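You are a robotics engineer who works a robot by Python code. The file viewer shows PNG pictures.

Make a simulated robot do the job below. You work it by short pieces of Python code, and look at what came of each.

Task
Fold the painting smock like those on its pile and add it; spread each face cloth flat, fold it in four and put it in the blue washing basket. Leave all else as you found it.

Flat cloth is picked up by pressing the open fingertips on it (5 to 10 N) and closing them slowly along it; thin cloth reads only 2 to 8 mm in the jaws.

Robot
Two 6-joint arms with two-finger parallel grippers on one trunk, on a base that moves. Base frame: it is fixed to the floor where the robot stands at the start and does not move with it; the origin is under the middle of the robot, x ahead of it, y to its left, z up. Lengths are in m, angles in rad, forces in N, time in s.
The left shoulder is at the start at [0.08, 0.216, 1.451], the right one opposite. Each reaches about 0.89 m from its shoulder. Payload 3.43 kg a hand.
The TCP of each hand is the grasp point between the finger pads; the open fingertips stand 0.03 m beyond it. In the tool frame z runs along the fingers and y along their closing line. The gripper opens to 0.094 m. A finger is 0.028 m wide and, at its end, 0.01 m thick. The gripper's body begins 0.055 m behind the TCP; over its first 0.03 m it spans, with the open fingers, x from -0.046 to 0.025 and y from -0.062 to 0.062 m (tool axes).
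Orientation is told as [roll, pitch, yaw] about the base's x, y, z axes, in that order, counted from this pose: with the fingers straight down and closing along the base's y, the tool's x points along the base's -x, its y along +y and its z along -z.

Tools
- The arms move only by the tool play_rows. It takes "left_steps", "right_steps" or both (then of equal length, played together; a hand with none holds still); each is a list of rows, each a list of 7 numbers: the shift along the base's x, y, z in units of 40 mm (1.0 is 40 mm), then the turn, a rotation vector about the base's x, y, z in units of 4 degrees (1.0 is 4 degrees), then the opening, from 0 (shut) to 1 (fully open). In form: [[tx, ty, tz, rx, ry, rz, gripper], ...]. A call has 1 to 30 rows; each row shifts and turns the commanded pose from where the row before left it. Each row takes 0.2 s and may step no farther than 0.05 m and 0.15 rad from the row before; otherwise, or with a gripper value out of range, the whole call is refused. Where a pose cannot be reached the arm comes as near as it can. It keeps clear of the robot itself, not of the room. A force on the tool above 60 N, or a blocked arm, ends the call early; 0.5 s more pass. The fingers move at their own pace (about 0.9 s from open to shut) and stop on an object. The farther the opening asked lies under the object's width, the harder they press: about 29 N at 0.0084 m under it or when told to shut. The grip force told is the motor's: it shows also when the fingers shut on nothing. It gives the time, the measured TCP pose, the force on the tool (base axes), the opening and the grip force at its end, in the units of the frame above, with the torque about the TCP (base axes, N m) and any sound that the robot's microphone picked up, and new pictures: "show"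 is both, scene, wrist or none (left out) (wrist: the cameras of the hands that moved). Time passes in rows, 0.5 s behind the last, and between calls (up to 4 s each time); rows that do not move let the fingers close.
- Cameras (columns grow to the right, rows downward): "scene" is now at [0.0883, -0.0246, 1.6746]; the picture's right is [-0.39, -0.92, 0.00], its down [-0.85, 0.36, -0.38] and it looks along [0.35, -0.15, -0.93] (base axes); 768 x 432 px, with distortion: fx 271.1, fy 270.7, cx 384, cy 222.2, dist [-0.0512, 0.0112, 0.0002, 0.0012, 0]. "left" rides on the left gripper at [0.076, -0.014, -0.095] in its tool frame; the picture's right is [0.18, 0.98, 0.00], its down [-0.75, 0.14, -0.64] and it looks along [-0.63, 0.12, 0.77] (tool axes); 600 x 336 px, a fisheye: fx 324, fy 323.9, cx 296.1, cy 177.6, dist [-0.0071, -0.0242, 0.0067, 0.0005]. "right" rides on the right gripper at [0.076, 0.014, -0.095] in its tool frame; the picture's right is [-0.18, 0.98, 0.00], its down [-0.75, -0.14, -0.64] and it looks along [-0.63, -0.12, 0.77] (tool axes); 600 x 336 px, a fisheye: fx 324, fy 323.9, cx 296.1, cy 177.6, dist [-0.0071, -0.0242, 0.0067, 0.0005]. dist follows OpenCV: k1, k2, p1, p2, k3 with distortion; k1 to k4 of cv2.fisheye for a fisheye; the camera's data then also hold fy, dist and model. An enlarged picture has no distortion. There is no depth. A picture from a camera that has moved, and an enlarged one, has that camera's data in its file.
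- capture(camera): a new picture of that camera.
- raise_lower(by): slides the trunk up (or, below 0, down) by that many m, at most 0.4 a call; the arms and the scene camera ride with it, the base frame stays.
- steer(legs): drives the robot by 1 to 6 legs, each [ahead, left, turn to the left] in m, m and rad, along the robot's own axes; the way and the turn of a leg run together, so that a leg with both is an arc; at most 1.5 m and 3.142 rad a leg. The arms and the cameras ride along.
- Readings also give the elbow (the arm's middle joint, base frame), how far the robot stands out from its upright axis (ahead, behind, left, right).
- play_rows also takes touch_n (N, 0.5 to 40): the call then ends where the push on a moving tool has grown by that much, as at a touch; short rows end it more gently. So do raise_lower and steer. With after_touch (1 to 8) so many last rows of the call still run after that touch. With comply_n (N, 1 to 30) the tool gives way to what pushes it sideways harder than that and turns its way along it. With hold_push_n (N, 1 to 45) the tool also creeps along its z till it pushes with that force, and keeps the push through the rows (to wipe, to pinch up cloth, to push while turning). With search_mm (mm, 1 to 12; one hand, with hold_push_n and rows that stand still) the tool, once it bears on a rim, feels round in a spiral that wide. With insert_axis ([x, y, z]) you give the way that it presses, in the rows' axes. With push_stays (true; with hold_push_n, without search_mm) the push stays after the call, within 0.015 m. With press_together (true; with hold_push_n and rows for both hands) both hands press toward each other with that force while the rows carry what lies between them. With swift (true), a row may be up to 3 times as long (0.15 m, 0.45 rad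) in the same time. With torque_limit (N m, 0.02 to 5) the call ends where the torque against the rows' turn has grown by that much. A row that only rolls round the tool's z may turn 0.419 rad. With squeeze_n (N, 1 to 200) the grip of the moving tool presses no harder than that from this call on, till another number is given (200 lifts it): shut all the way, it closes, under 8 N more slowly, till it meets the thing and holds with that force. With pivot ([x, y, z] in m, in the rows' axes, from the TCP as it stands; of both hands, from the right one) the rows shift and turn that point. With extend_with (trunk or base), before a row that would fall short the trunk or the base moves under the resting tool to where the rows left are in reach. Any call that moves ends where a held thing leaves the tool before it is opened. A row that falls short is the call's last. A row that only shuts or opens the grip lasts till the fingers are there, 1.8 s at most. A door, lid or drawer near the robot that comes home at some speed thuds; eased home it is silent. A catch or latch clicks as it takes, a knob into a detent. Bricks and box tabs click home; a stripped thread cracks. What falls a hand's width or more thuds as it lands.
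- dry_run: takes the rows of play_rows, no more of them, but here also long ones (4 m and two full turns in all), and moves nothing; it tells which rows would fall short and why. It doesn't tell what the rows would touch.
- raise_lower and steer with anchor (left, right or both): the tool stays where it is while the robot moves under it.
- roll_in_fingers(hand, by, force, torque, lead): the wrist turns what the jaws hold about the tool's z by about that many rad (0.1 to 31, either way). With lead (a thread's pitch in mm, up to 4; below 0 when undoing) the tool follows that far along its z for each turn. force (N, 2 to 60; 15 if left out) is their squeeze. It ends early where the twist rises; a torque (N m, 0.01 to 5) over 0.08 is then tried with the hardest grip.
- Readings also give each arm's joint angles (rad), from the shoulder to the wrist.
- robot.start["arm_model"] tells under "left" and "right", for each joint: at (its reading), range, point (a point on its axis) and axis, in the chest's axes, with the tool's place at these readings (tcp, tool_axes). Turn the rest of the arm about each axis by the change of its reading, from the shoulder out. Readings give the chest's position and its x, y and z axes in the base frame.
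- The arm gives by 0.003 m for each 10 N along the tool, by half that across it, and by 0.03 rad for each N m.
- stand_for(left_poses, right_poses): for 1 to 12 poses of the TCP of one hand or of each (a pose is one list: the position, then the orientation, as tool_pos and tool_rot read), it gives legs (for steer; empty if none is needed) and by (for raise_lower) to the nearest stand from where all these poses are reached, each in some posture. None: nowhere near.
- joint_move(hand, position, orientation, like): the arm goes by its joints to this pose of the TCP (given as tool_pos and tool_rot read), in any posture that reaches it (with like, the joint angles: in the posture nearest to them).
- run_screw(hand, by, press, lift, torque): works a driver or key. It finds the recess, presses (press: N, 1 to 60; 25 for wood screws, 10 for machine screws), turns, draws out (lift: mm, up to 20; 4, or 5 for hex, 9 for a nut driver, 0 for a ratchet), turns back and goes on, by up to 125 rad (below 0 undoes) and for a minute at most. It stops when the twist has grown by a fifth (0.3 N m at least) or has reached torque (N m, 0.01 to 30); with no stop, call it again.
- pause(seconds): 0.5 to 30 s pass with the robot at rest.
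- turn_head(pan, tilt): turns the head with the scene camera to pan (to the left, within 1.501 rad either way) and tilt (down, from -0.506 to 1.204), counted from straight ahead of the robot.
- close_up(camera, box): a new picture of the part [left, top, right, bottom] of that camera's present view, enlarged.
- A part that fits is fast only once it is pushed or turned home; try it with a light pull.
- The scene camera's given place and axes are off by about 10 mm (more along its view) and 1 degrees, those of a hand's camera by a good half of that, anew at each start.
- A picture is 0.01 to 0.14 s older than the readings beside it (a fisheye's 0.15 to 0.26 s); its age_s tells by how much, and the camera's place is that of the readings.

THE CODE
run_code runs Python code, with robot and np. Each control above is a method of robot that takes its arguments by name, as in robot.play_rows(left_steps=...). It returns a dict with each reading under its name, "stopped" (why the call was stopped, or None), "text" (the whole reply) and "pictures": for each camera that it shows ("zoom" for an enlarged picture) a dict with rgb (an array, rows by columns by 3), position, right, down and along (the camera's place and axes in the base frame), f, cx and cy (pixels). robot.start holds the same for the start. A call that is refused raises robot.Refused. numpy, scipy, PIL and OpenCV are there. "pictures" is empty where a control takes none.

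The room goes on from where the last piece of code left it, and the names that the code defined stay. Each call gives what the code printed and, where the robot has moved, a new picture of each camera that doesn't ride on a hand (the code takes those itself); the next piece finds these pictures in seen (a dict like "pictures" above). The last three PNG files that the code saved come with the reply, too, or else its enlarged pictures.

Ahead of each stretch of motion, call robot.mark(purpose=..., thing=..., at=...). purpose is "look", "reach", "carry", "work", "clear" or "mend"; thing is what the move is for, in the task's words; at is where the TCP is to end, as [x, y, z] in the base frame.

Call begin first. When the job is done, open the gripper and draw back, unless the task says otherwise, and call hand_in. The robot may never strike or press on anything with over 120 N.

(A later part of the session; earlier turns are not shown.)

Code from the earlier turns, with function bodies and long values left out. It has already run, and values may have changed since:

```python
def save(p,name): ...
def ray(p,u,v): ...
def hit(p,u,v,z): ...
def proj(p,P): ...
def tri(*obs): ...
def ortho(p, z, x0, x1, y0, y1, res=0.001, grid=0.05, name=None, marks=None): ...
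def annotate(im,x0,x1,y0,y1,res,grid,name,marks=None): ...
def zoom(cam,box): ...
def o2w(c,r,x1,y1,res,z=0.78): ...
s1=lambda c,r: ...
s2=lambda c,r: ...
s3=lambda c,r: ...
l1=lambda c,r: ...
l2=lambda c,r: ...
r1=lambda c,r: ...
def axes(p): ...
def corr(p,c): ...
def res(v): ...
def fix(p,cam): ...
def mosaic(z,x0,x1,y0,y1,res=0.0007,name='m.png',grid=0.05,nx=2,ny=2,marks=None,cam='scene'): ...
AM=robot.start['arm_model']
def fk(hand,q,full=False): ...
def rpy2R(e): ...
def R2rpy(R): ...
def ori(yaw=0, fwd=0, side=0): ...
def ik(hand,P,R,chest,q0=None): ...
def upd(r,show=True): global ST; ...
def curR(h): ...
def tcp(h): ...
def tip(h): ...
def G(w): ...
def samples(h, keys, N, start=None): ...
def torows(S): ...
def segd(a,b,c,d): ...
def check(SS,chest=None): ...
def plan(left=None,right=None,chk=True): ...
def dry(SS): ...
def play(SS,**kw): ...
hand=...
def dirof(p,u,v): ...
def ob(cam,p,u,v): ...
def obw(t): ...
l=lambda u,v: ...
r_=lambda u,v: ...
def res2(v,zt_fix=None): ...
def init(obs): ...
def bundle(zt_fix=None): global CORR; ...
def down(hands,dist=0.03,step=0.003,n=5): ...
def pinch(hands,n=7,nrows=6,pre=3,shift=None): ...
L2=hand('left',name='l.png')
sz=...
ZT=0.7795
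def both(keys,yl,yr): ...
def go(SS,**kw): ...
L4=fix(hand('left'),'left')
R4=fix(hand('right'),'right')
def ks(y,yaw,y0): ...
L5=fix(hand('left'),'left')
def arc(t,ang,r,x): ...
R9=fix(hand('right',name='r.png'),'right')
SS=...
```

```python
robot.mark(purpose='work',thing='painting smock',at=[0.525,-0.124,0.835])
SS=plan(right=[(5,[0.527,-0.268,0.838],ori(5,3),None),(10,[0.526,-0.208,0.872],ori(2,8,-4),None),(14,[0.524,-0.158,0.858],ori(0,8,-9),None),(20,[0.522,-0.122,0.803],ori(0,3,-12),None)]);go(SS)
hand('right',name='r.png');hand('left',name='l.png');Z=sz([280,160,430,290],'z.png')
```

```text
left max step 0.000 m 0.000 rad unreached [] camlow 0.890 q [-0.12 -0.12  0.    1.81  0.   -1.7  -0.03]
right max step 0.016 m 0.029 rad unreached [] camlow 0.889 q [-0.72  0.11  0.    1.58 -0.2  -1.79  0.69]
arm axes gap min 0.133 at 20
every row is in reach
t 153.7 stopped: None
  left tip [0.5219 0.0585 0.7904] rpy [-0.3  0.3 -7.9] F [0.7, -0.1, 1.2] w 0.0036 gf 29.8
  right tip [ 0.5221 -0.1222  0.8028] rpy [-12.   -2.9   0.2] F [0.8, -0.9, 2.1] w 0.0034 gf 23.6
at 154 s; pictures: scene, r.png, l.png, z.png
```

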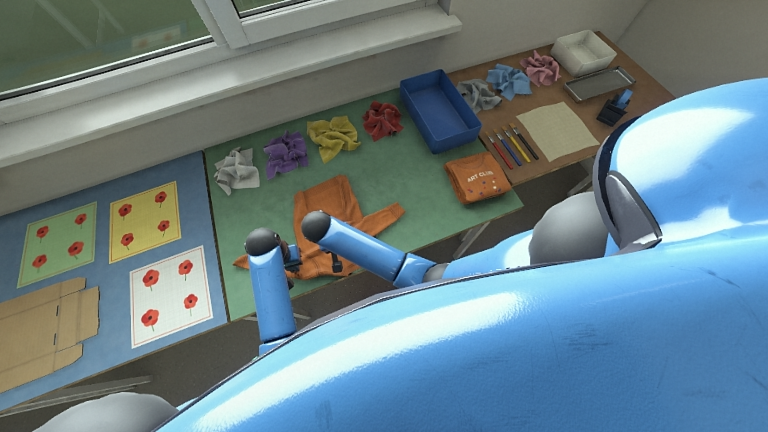

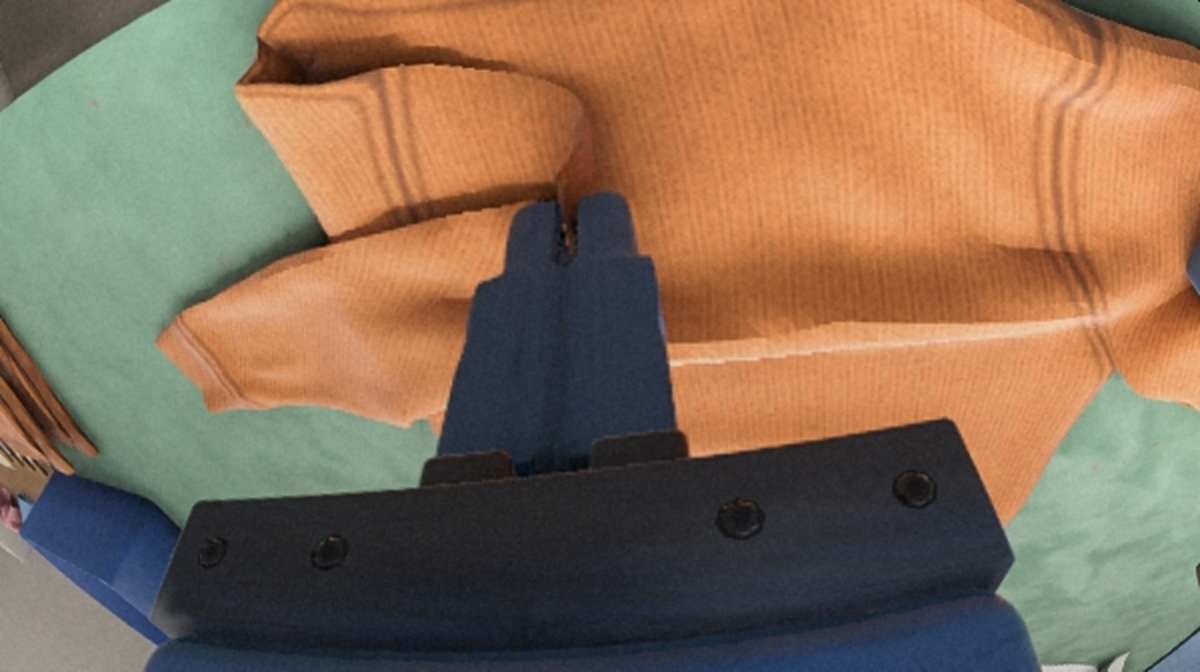

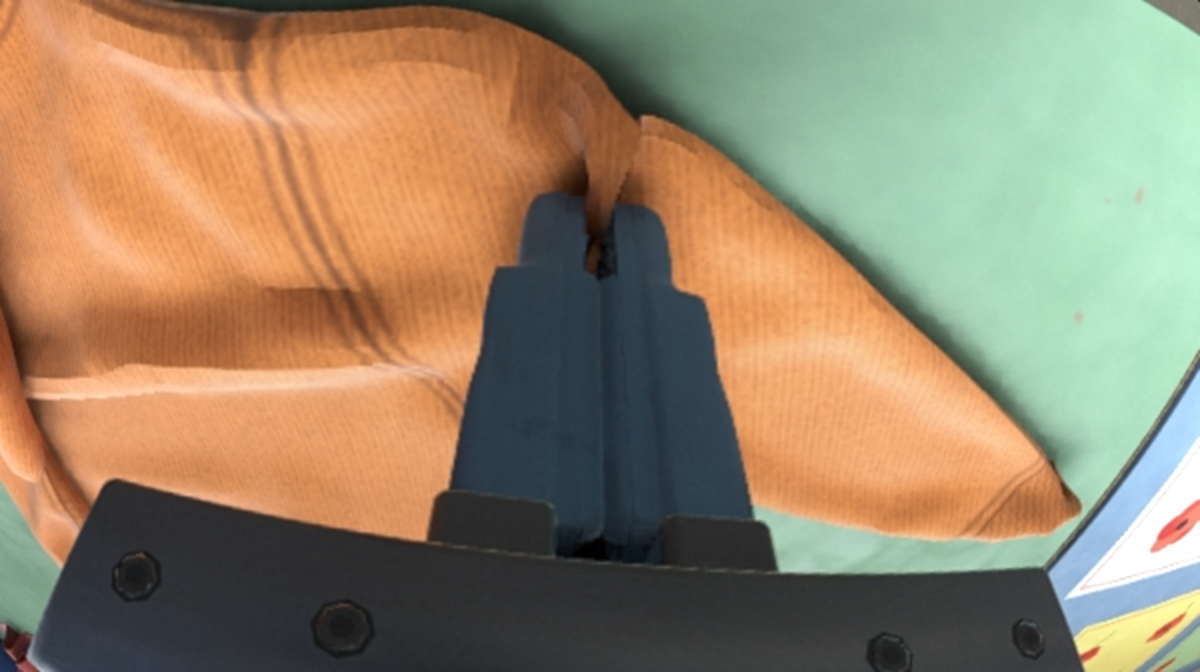

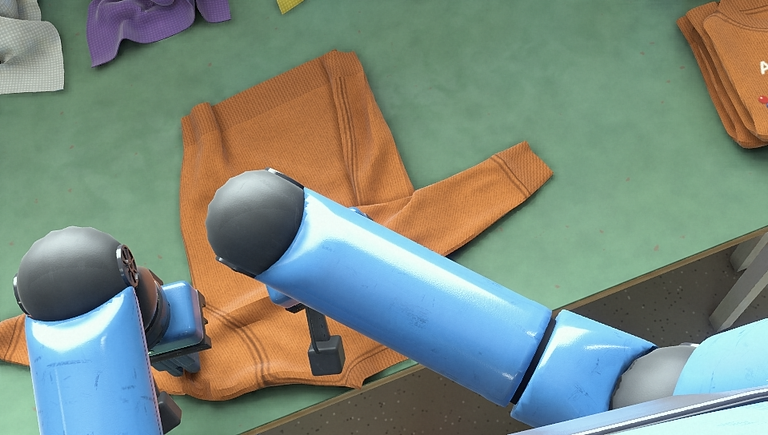

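```python
R9=fix(hand('right'),'right')
ortho(Z,0.787,0.40,0.84,-0.4,0.08,0.0005,0.02,'os.png',marks=[tip('right')])
ortho(R9,0.788,0.40,0.64,-0.36,0.08,0.0004,0.02,'or.png',marks=[tip('right')])
```

```text
at 154 s; pictures: os.png, or.png
```

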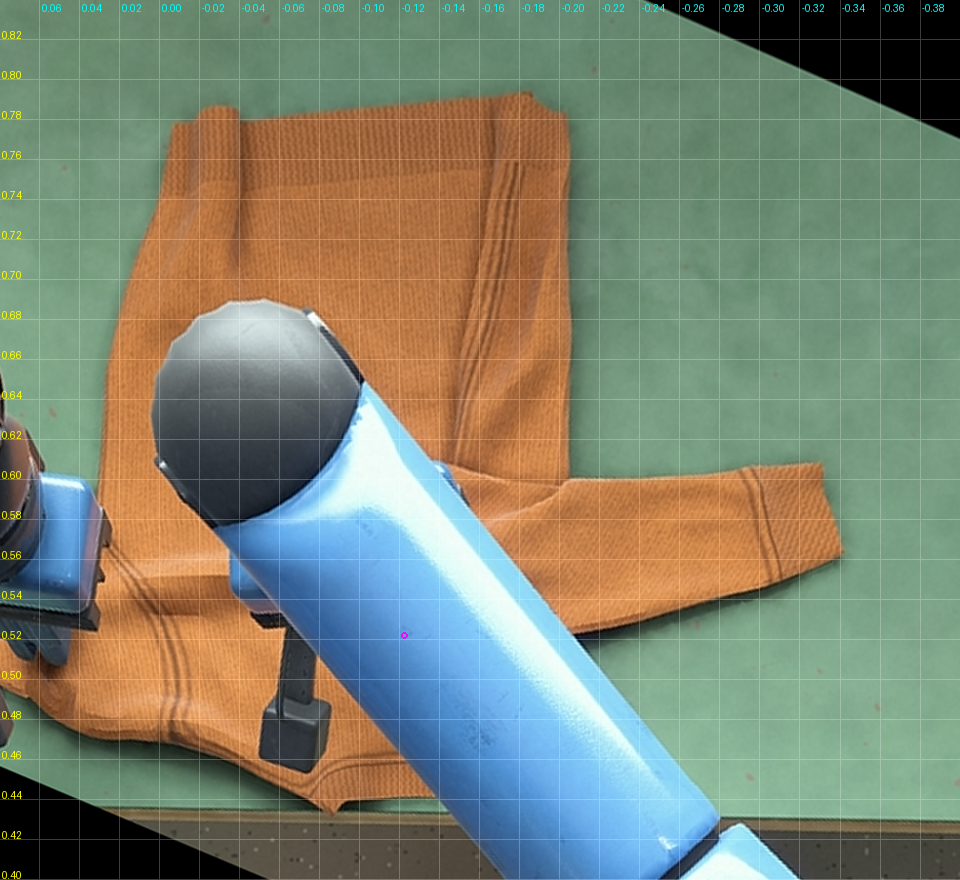

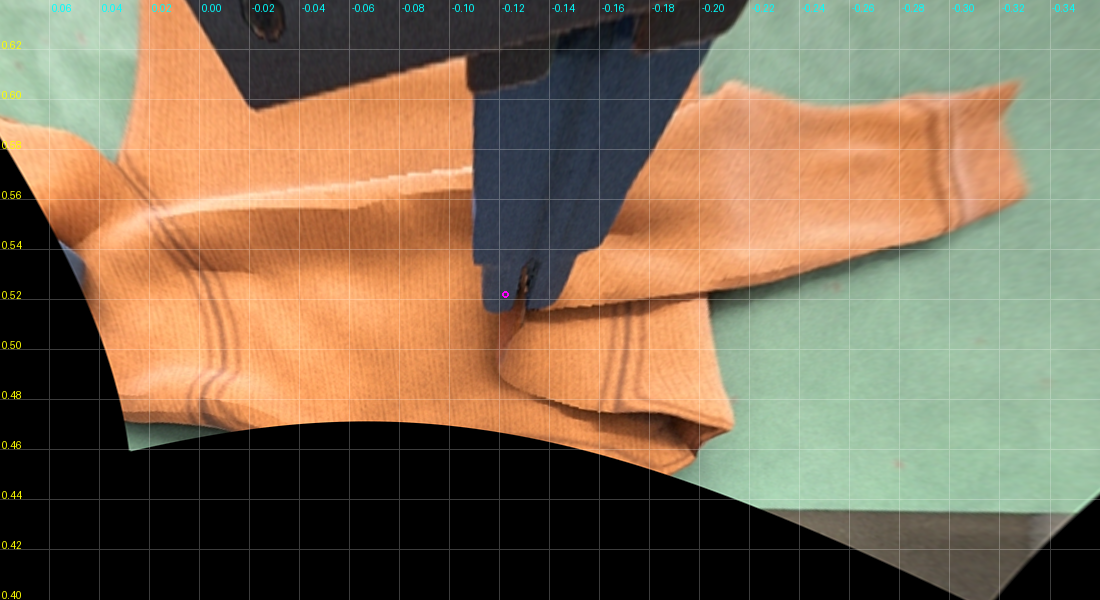

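```python
robot.mark(purpose='work',thing='painting smock',at=[0.522,-0.128,0.835])
SS=plan(right=[(3,[0.522,-0.122,0.801],None,G(0.028)),(4,None,None,None),(7,[0.525,-0.125,0.84],ori(2,6,-5),None),(15,[0.575,-0.29,0.835],ori(10),G(0.035)),(20,[0.58,-0.31,0.795],ori(10),None),(28,None,None,None)],
        left=[(8,None,None,None),(13,[0.523,0.024,0.84],ori(-5,3),None),(18,[0.523,-0.04,0.875],ori(-2,8,4),None),(22,[0.523,-0.091,0.861],ori(0,8,9),None),(28,[0.523,-0.128,0.807],ori(0,3,12),None)]);go(SS)
L9=fix(hand('left',name='l.png'),'left');R9=fix(hand('right'),'right');Z=sz([280,160,430,290],'z.png')
ortho(Z,0.787,0.40,0.84,-0.4,0.12,0.0005,0.02,'os.png',marks=[tip('right'),tip('left')])
ortho(L9,0.789,0.40,0.64,-0.36,0.12,0.0004,0.02,'or.png',marks=[tip('left')])
```

```text
left max step 0.016 m 0.029 rad unreached [] camlow 0.891 q [-0.74  0.14  0.    1.56 -0.19 -1.8   0.7 ]
right max step 0.030 m 0.061 rad unreached [] camlow 0.894 q [-0.07  0.04  0.    1.66  0.   -1.7  -0.11]
arm axes gap min 0.134 at 3
every row is in reach
t 160.7 stopped: None
  left tip [ 0.5226 -0.1288  0.8065] rpy [12.  -2.7 -0.4] F [-1.4, 0.1, 2.0] w 0.0036 gf 28.9
  right tip [ 0.5802 -0.3097  0.7955] rpy [-0.1  0.  10.1] F [0.9, -0.6, 2.9] w 0.0348 gf 0.0
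at 161 s; pictures: scene, z.png, os.png, or.png
```

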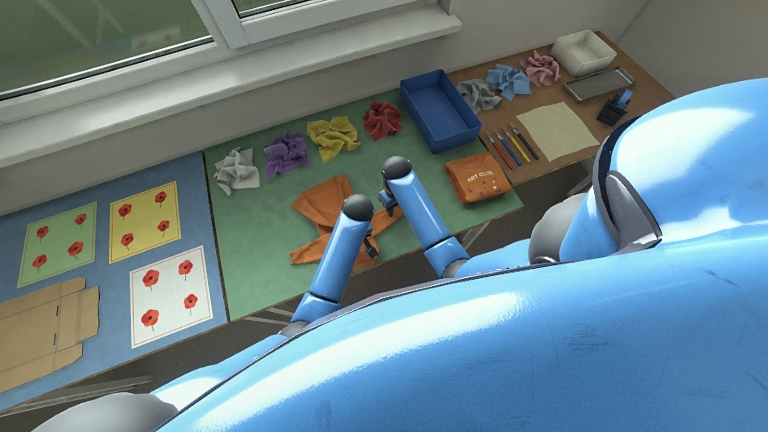

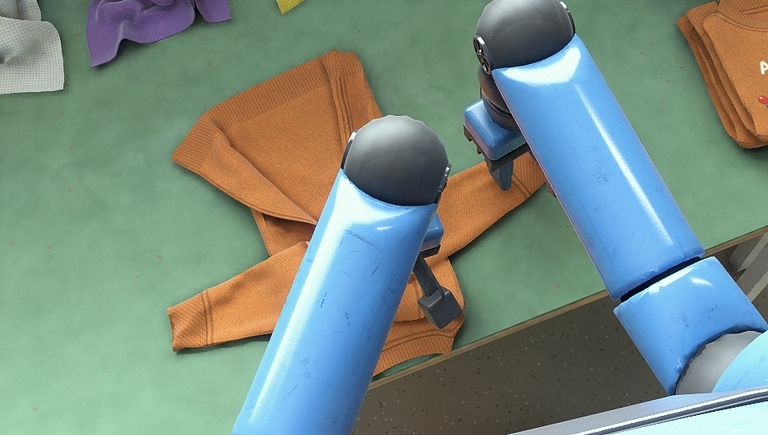

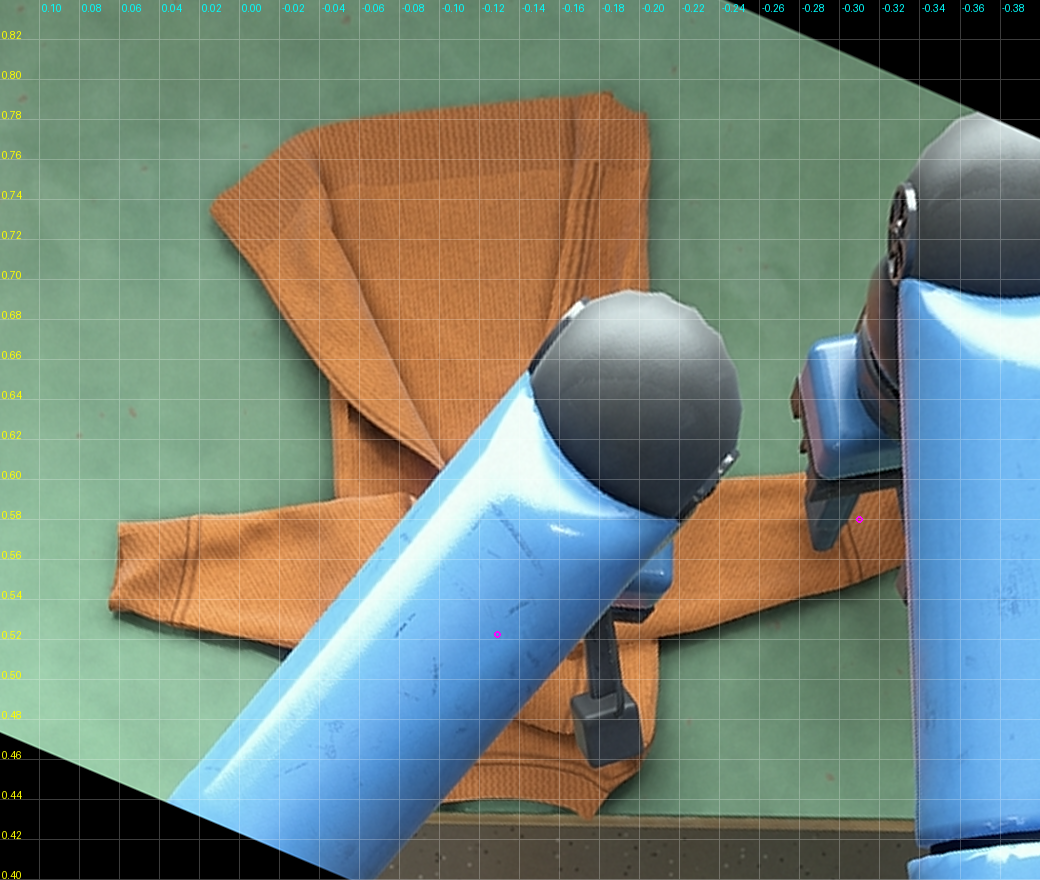

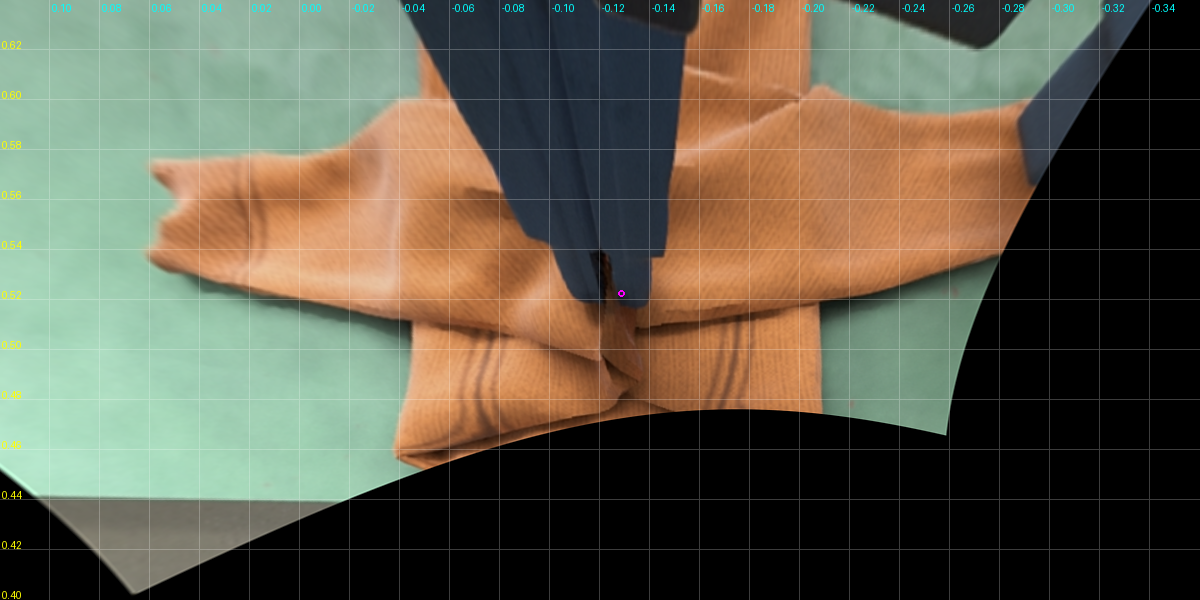

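```python
robot.mark(purpose='reach',thing='painting smock',at=[0.735,-0.008,0.82])
SS=plan(left=[(3,[0.523,-0.127,0.804],None,G(0.028)),(4,None,None,None),(7,[0.527,-0.122,0.842],ori(2,6,5),None),(15,[0.71,-0.015,0.835],ori(22,3),None),(20,[0.735,-0.01,0.80],ori(28),None)],
        right=[(16,None,None,None),(20,[0.58,-0.31,0.785],None,None)]);go(SS)
L9=fix(hand('left',name='l.png'),'left')
ortho(L9,0.785,0.66,0.82,-0.12,0.08,0.00025,0.02,'ol.png',marks=[tip('left')+0.014*curR('left')[:,1],tip('left')-0.014*curR('left')[:,1]])
robot.mark(purpose='work',thing='painting smock',at=[0.715,-0.158,0.835])
r=pinch(['right'],n=7,nrows=5,pre=2,shift={'right':[-0.002,0.014,0]})
SS=plan(right=[(1,tip('right')+[0,0,0.004],None,None),(6,[0.60,-0.255,0.865],ori(28,6),None),(11,[0.64,-0.175,0.905],ori(58,10),None),(15,[0.688,-0.155,0.868],ori(82,6),None),(20,[0.715,-0.16,0.805],ori(90,0),None)]);go(SS)
hand('right',name='r.png');
```

```text
left max step 0.037 m 0.063 rad unreached [] camlow 0.898 q [-0.2   0.55  0.    0.94  0.   -1.49  0.69]
right max step 0.004 m 0.000 rad unreached [] camlow 0.885 q [-0.07  0.04  0.    1.63 -0.   -1.67 -0.11]
arm axes gap min 0.136 at 0
every row is in reach
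t 166.0 stopped: None
  left tip [ 0.7354 -0.0092  0.8001] rpy [ 0.4 -0.5 27.8] F [-1.7, -0.2, 0.7] w 0.0283 gf 0.1
  right tip [ 0.5799 -0.3102  0.7849] rpy [-0.1  0.1 10.1] F [1.3, 1.0, 2.5] w 0.0348 gf 0.2
t 167.9 stopped: None
  left tip [ 0.7349 -0.0095  0.8005] rpy [ 0.4 -0.5 27.7] F [-1.6, -0.1, 0.6] w 0.0283 gf 0.2
  right tip [ 0.5786 -0.2965  0.7829] rpy [-0.1 -0.3 10. ] F [2.7, -1.9, 7.5] w 0.0039 gf 7.6
left max step 0.000 m 0.000 rad unreached [] camlow 0.900 q [-0.2   0.55  0.    0.94 -0.01 -1.49  0.69]
right max step 0.023 m 0.125 rad unreached [] camlow 0.883 q [-0.33  0.54  0.    0.97  0.   -1.51 -1.24]
arm axes gap min 0.149 at 19
every row is in reach
t 172.7 stopped: None
  left tip [ 0.7353 -0.0094  0.8002] rpy [ 0.4 -0.5 27.7] F [-1.6, 0.0, 0.5] w 0.0283 gf 0.0
  right tip [ 0.7144 -0.1599  0.8026] rpy [ 0.1  0.5 89.9] F [0.2, -0.3, 0.2] w 0.0039 gf 7.6
at 173 s; pictures: scene, l.png, ol.png, r.png
```

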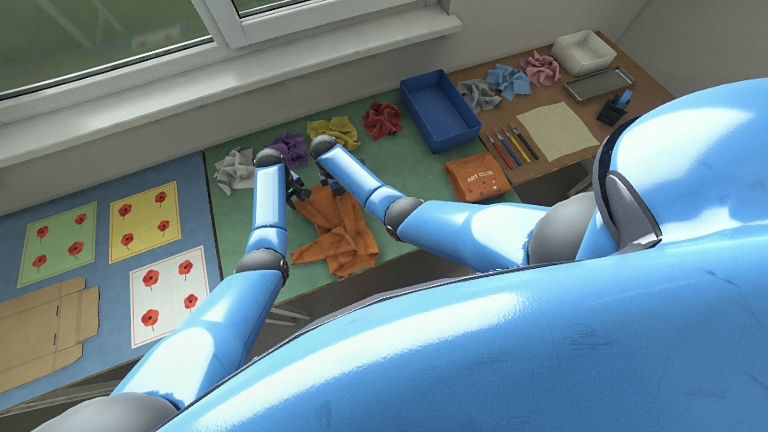

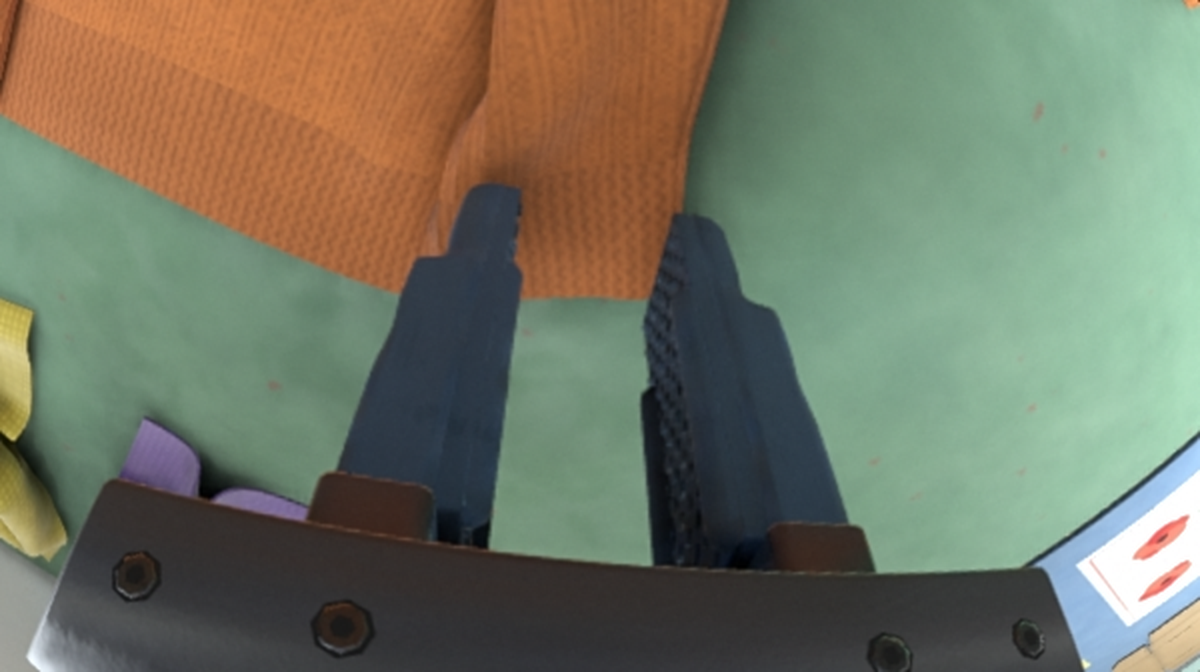

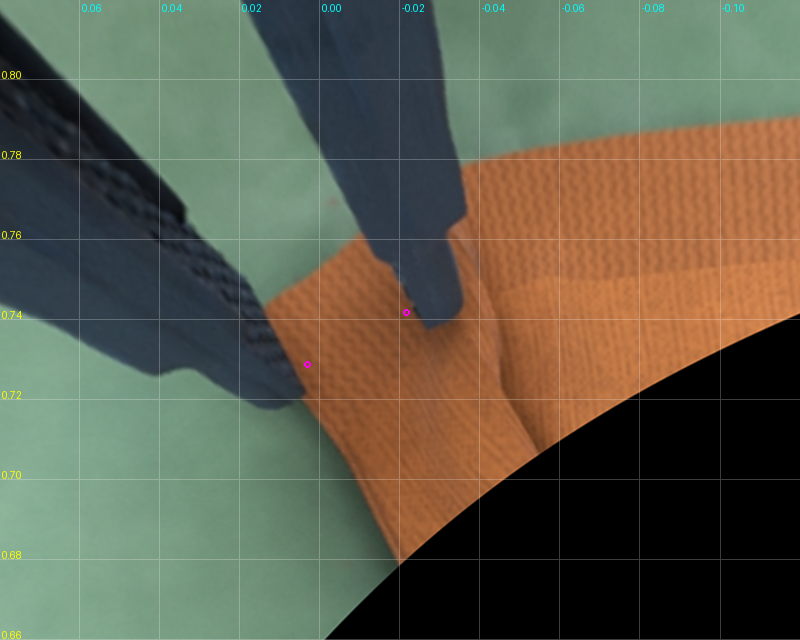

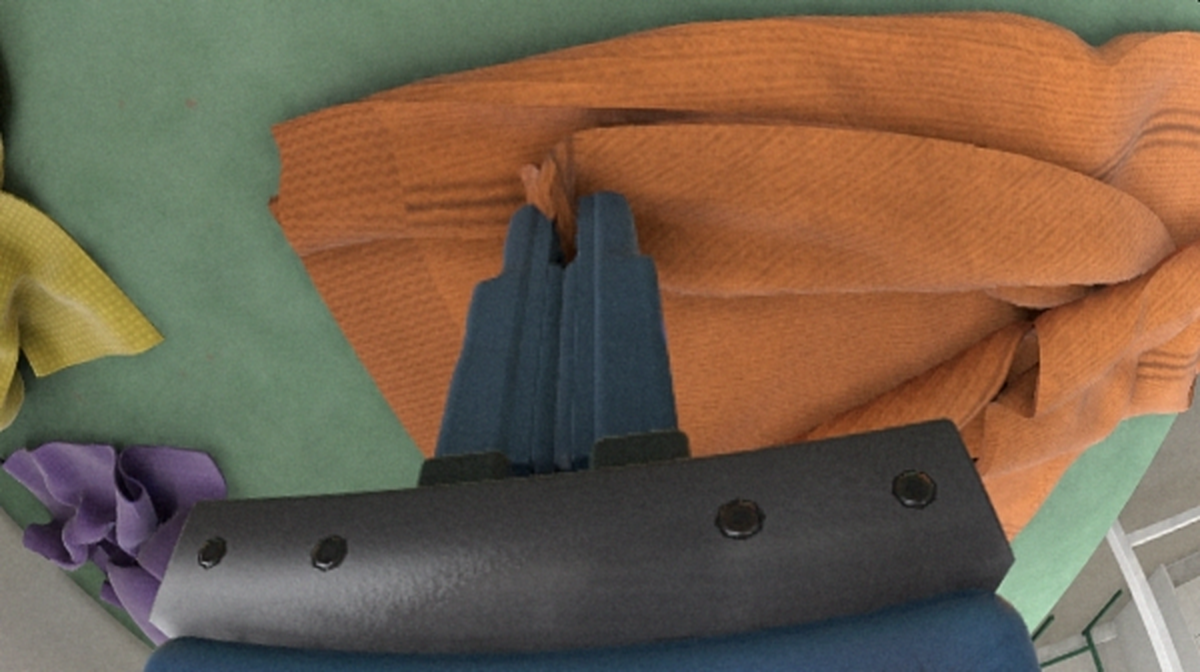

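```python
robot.mark(purpose='work',thing='painting smock',at=[0.762,-0.07,0.83])
SS=plan(right=[(3,[0.718,-0.16,0.798],None,G(0.028)),(4,None,None,None),(7,[0.715,-0.165,0.835],ori(90,4),None),(15,[0.55,-0.25,0.87],ori(90,12,14),G(0.04))],
        left=[(11,None,None,None),(15,[0.735,-0.0115,0.785],None,None)]);go(SS)
r=pinch(['left'],n=7,nrows=5,pre=2,shift={'left':[0.003,-0.006,0]})
SS=plan(left=[(1,tip('left')+[0,0,0.003],None,None),(5,[0.752,-0.028,0.818],ori(18,3,8),None),(9,[0.762,-0.066,0.824],ori(3,10,20),None),(14,[0.764,-0.068,0.80],ori(0,12,26),None)]);go(SS)
hand('left',name='l.png');
```

```text
left max step 0.005 m 0.000 rad unreached [] camlow 0.884 q [-0.21  0.56  0.    0.87 -0.01 -1.43  0.69]
right max step 0.035 m 0.049 rad unreached [] camlow 0.899 q [-0.1  -0.16  0.    2.06  0.22 -1.67 -1.42]
arm axes gap min 0.147 at 3
every row is in reach
t 176.8 stopped: None
  left tip [ 0.7348 -0.0114  0.7856] rpy [ 0.3 -0.5 27.7] F [-1.1, -1.2, 2.4] w 0.0283 gf 0.0
  right tip [ 0.5505 -0.2499  0.87  ] rpy [-12.3 -14.1  91.6] F [2.3, 0.7, 2.7] w 0.039 gf 0.0
t 178.6 stopped: None
  left tip [ 0.7372 -0.0166  0.7829] rpy [ 0.1 -0.3 27.8] F [-2.8, 3.2, 7.7] w 0.0039 gf 29.2
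  right tip [ 0.5503 -0.2497  0.87  ] rpy [-12.2 -14.   91.6] F [2.3, 0.7, 2.7] w 0.039 gf 0.0
left max step 0.015 m 0.107 rad unreached [(14, 2)] camlow 0.869 q [-0.48  0.88  0.    0.22 -0.54 -1.18  0.71]
right max step 0.000 m 0.000 rad unreached [] camlow 0.945 q [-0.1  -0.15  0.    2.06  0.22 -1.67 -1.43]
arm axes gap min 0.203 at 14
every row is in reach
t 181.9 stopped: None
  left tip [ 0.762  -0.0684  0.8016] rpy [ 25.6 -11.7  -2.1] F [2.7, -0.6, 2.7] w 0.0039 gf 28.9
  right tip [ 0.5506 -0.2498  0.8698] rpy [-12.2 -14.   91.6] F [3.1, 1.2, 2.6] w 0.039 gf 0.1
at 182 s; pictures: scene, l.png
```

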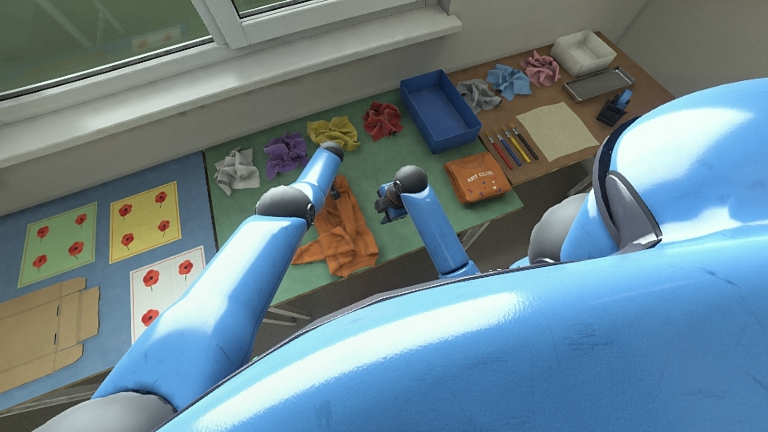

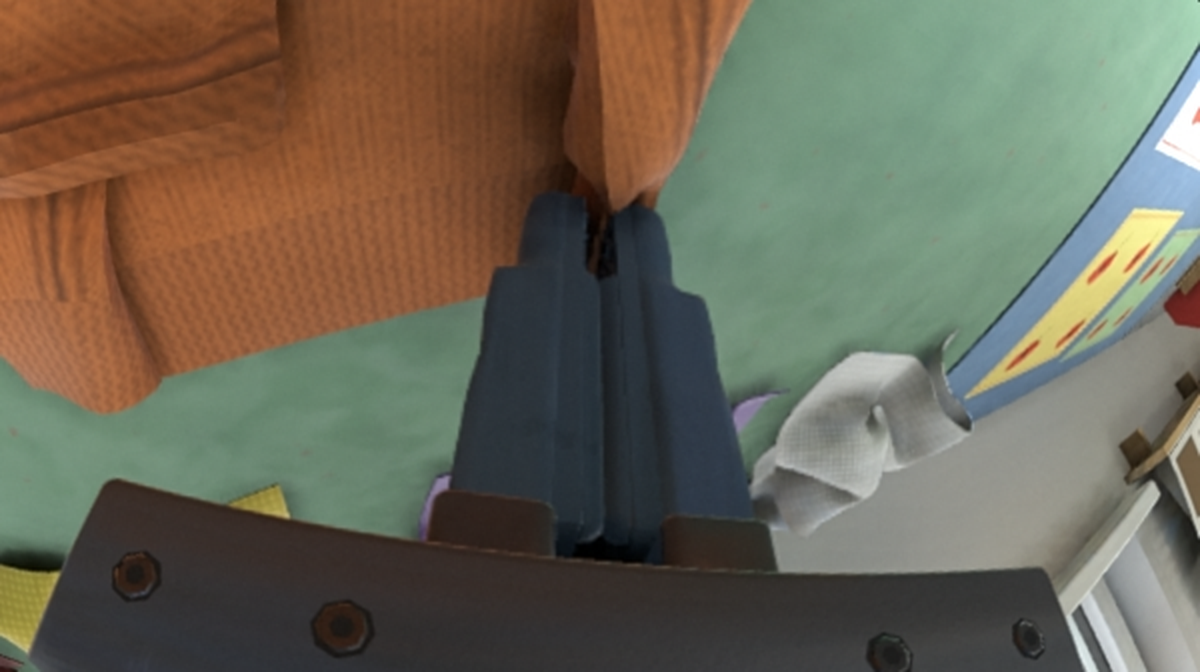

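```python
SS=plan(left=[(1,None,None,G(0.012)),(3,[0.762,-0.071,0.797],ori(0,12,21),None),(9,[0.762,-0.122,0.793],ori(0,10,0),None),(12,[0.745,-0.125,0.83],ori(0,10,-2),G(0.02)),(23,[0.562,0.03,0.825],ori(-5,0,0),G(0.035)),(26,[0.556,0.035,0.80],ori(-5),None)]);go(SS)
robot.mark(purpose='reach',thing='painting smock',at=[0.556,0.035,0.815])
L9=fix(hand('left',name='l.png'),'left')
im,zz=mosaic(ZT+0.008,0.40,0.84,-0.3,0.14,0.0005,'m.png',grid=0.02,nx=1,ny=1,marks=[tip('left')]);
```

```text
left max step 0.030 m 0.077 rad unreached [(3, 4), (4, 7), (5, 10), (6, 12), (7, 13), (8, 14), (9, 14), (10, 21), (11, 32), (12, 41), (13, 47), (14, 57), (15, 69), (16, 82), (17, 95), (18, 107), (19, 119), (20, 129), (21, 137), (22, 142), (23, 145), (24, 144), (25, 140), (26, 138)] camlow 0.871 q [-0.18  0.85  0.    0.04  0.   -1.38  0.09]
right max step 0.000 m 0.000 rad unreached [] camlow 0.945 q [-0.1  -0.15  0.    2.06  0.22 -1.67 -1.43]
arm axes gap min 0.205 at 0
every row is in reach
t 187.9 stopped: None
  left tip [0.5574 0.0347 0.7991] rpy [ 0.5 -0.2 -5.1] F [-1.3, -0.1, 2.2] w 0.0341 gf 0.1
  right tip [ 0.5506 -0.2498  0.8699] rpy [-12.2 -14.   91.6] F [2.4, 0.0, 3.1] w 0.039 gf 0.0
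at 188 s; pictures: scene, l.png, m.png
```

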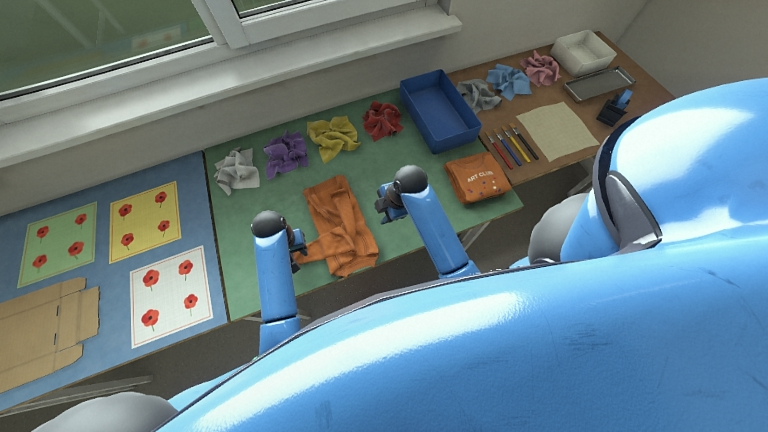

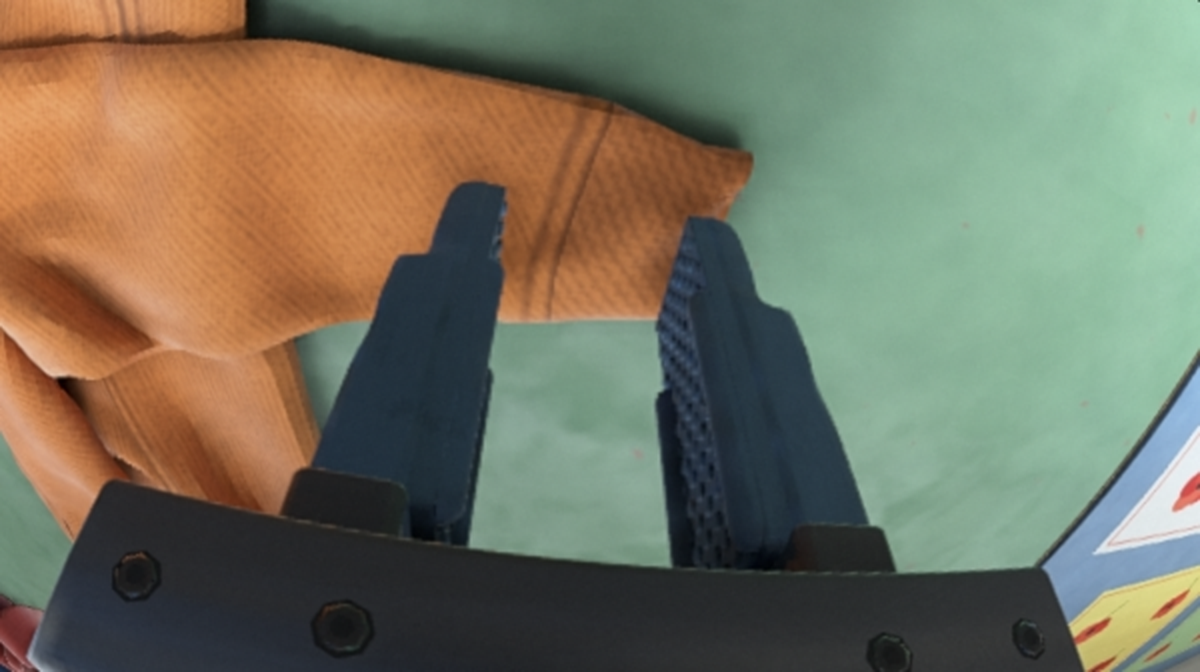

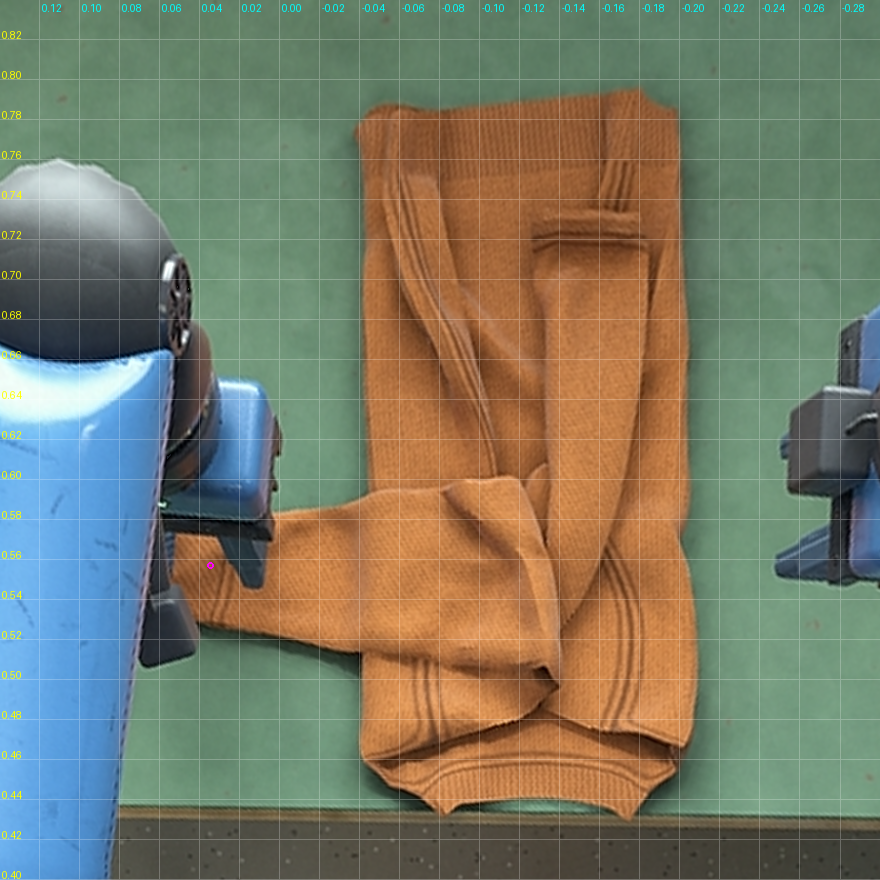

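```python
_ik=ik
def ik(hand,P,R,chest,q0=None):
    q0=np.array(AM[hand]['at'] if q0 is None else q0,float);q0[3]=max(q0[3],0.6)
    return _ik(hand,P,R,chest,q0)
SS=plan(left=[(4,[0.556,0.034,0.7845],None,None)],chk=False);play(SS)
robot.mark(purpose='work',thing='painting smock',at=[0.70,-0.088,0.835])
r=pinch(['left'],n=7,nrows=5,pre=2,shift={'left':[-0.001,-0.014,0]})
SS=plan(left=[(1,tip('left')+[0,0,0.004],None,None),(6,[0.58,-0.01,0.86],ori(-25,6),None),(11,[0.625,-0.075,0.895],ori(-57,10),None),(15,[0.672,-0.09,0.862],ori(-82,6),None),(20,[0.70,-0.088,0.807],ori(-90,0),None)]);go(SS)
hand('left',name='l.png');hand('right',name='r.png');
```

```text
t 189.1 stopped: None
  left tip [0.556  0.0345 0.7845] rpy [ 0.5 -0.2 -5.1] F [-0.3, 0.1, 1.1] w 0.0341 gf 0.0
  right tip [ 0.5507 -0.2498  0.8698] rpy [-12.2 -14.   91.6] F [2.4, -0.2, 3.1] w 0.039 gf 0.1
t 191.5 stopped: None
  left tip [0.5555 0.0202 0.7825] rpy [ 0.7  0.1 -5. ] F [-0.5, 0.9, 5.2] w 0.0039 gf 29.2
  right tip [ 0.5502 -0.2499  0.87  ] rpy [-12.2 -14.   91.6] F [2.4, -0.1, 3.1] w 0.039 gf 0.0
left max step 0.020 m 0.130 rad unreached [] camlow 0.883 q [-0.36  0.5   0.    1.04  0.   -1.55 -1.21]
right max step 0.000 m 0.000 rad unreached [] camlow 0.945 q [-0.1  -0.15  0.    2.06  0.22 -1.67 -1.43]
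arm axes gap min 0.212 at 11
every row is in reach
t 195.9 stopped: None
  left tip [ 0.7    -0.0883  0.8044] rpy [ -0.4  -0.2 -90.3] F [-0.5, 0.8, 0.1] w 0.0036 gf 29.1
  right tip [ 0.5508 -0.2499  0.8698] rpy [-12.2 -14.   91.6] F [2.4, -0.1, 3.0] w 0.039 gf 0.1
at 196 s; pictures: scene, l.png, r.png
```

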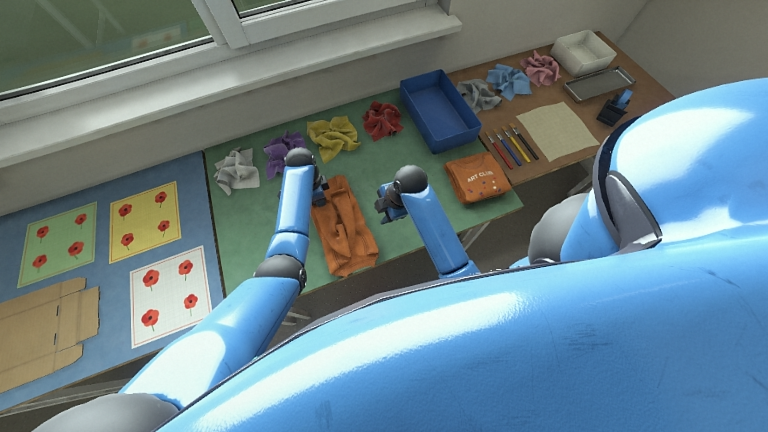

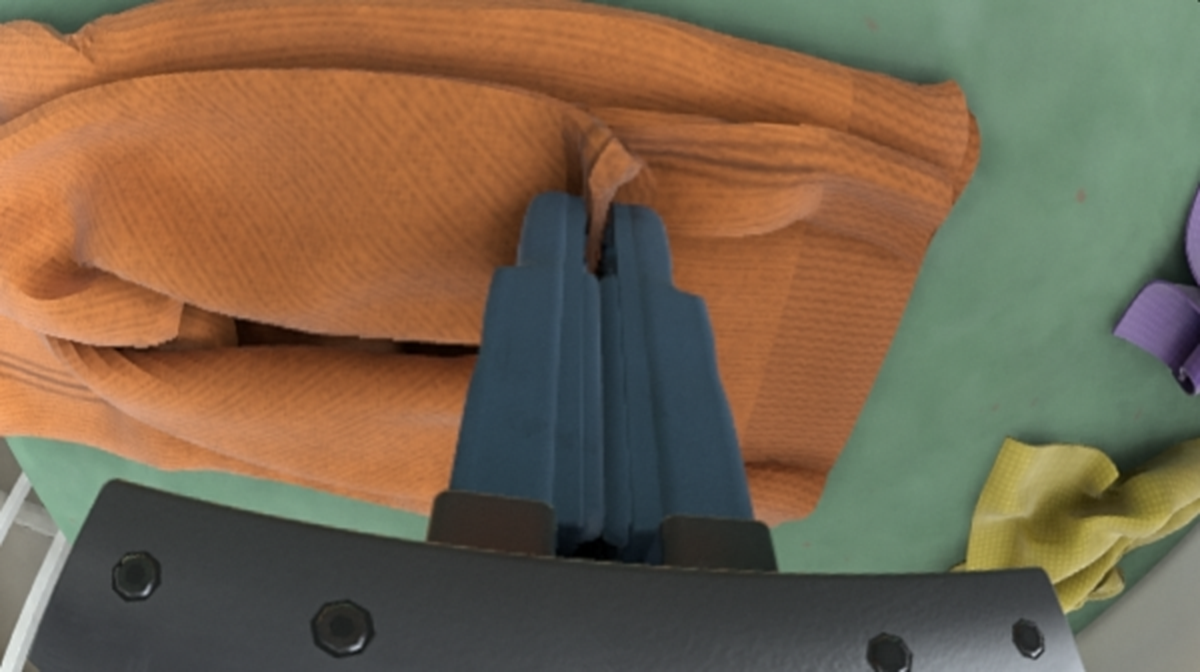

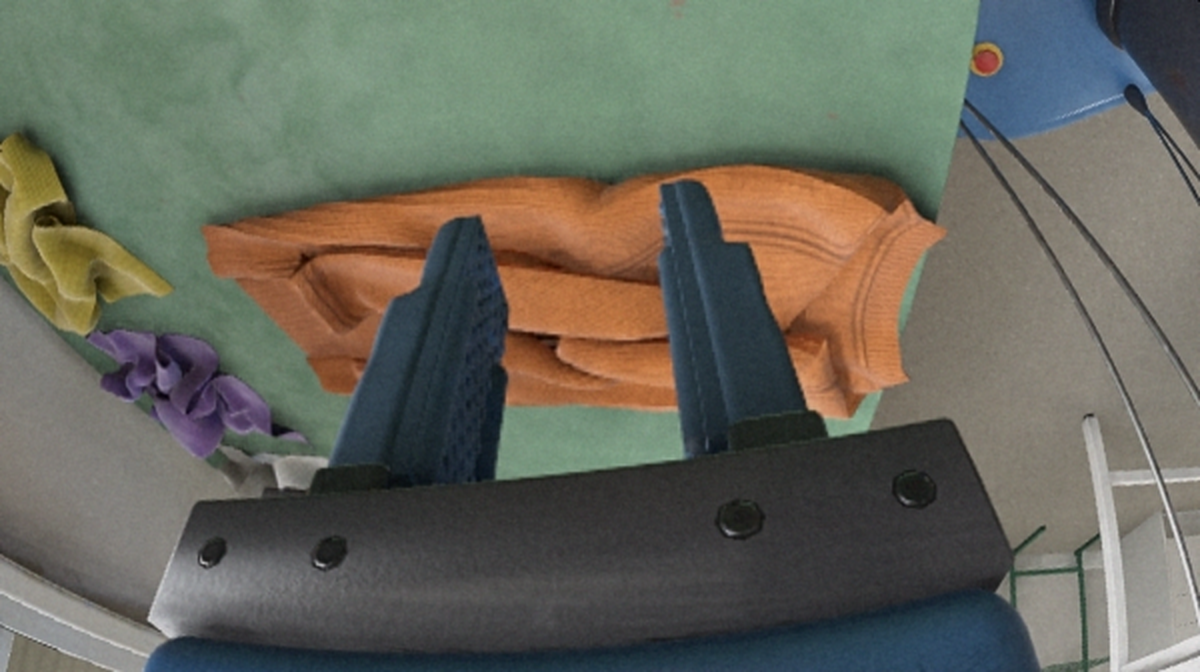

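```python
robot.mark(purpose='reach',thing='painting smock',at=[0.474,-0.063,0.825])
SS=plan(left=[(3,[0.703,-0.088,0.802],None,G(0.028)),(4,None,None,None),(7,[0.695,-0.084,0.84],ori(-90,3),None),(17,[0.49,-0.063,0.84],ori(-90,5,-2),G(0.036)),(21,[0.474,-0.063,0.808],ori(-90,4,-2),None)],
        right=[(7,None,None,None),(17,[0.482,-0.19,0.84],ori(90,5,3),G(0.036)),(21,[0.474,-0.185,0.808],ori(90,4,2),None)]);go(SS)
L9=fix(hand('left',name='l.png'),'left');R9=fix(hand('right',name='r.png'),'right')
im,zz=mosaic(ZT+0.008,0.40,0.84,-0.3,0.06,0.0005,'m.png',grid=0.02,nx=1,ny=1,marks=[tip('left'),tip('right')]);
print('base anchors',tri((L4,190/2,247/2),(L5,374/2,187/2),(fix(L2,'left'),0,0))[0] if 0 else tri((L4,190/2,247/2),(R4,925/2,192/2)))
```

```text
left max step 0.028 m 0.027 rad unreached [] camlow 0.902 q [-0.55 -0.18  0.    1.93 -0.01 -1.67 -1.02]
right max step 0.013 m 0.032 rad unreached [] camlow 0.905 q [-0.52 -0.2   0.    1.94 -0.   -1.67 -1.05]
arm axes gap min 0.128 at 21
every row is in reach
t 201.0 stopped: None
  left tip [ 0.4733 -0.0621  0.8083] rpy [  4.1  -2.2 -90. ] F [1.3, -0.1, 0.7] w 0.0367 gf 0.0
  right tip [ 0.4733 -0.1855  0.8084] rpy [-4.  -2.2 90.1] F [3.4, 1.5, 1.6] w 0.0359 gf 0.0
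base anchors (array([ 0.346 , -0.1355,  0.5397]), [0.0189, 0.0189])
at 201 s; pictures: scene, l.png, r.png, m.png
```

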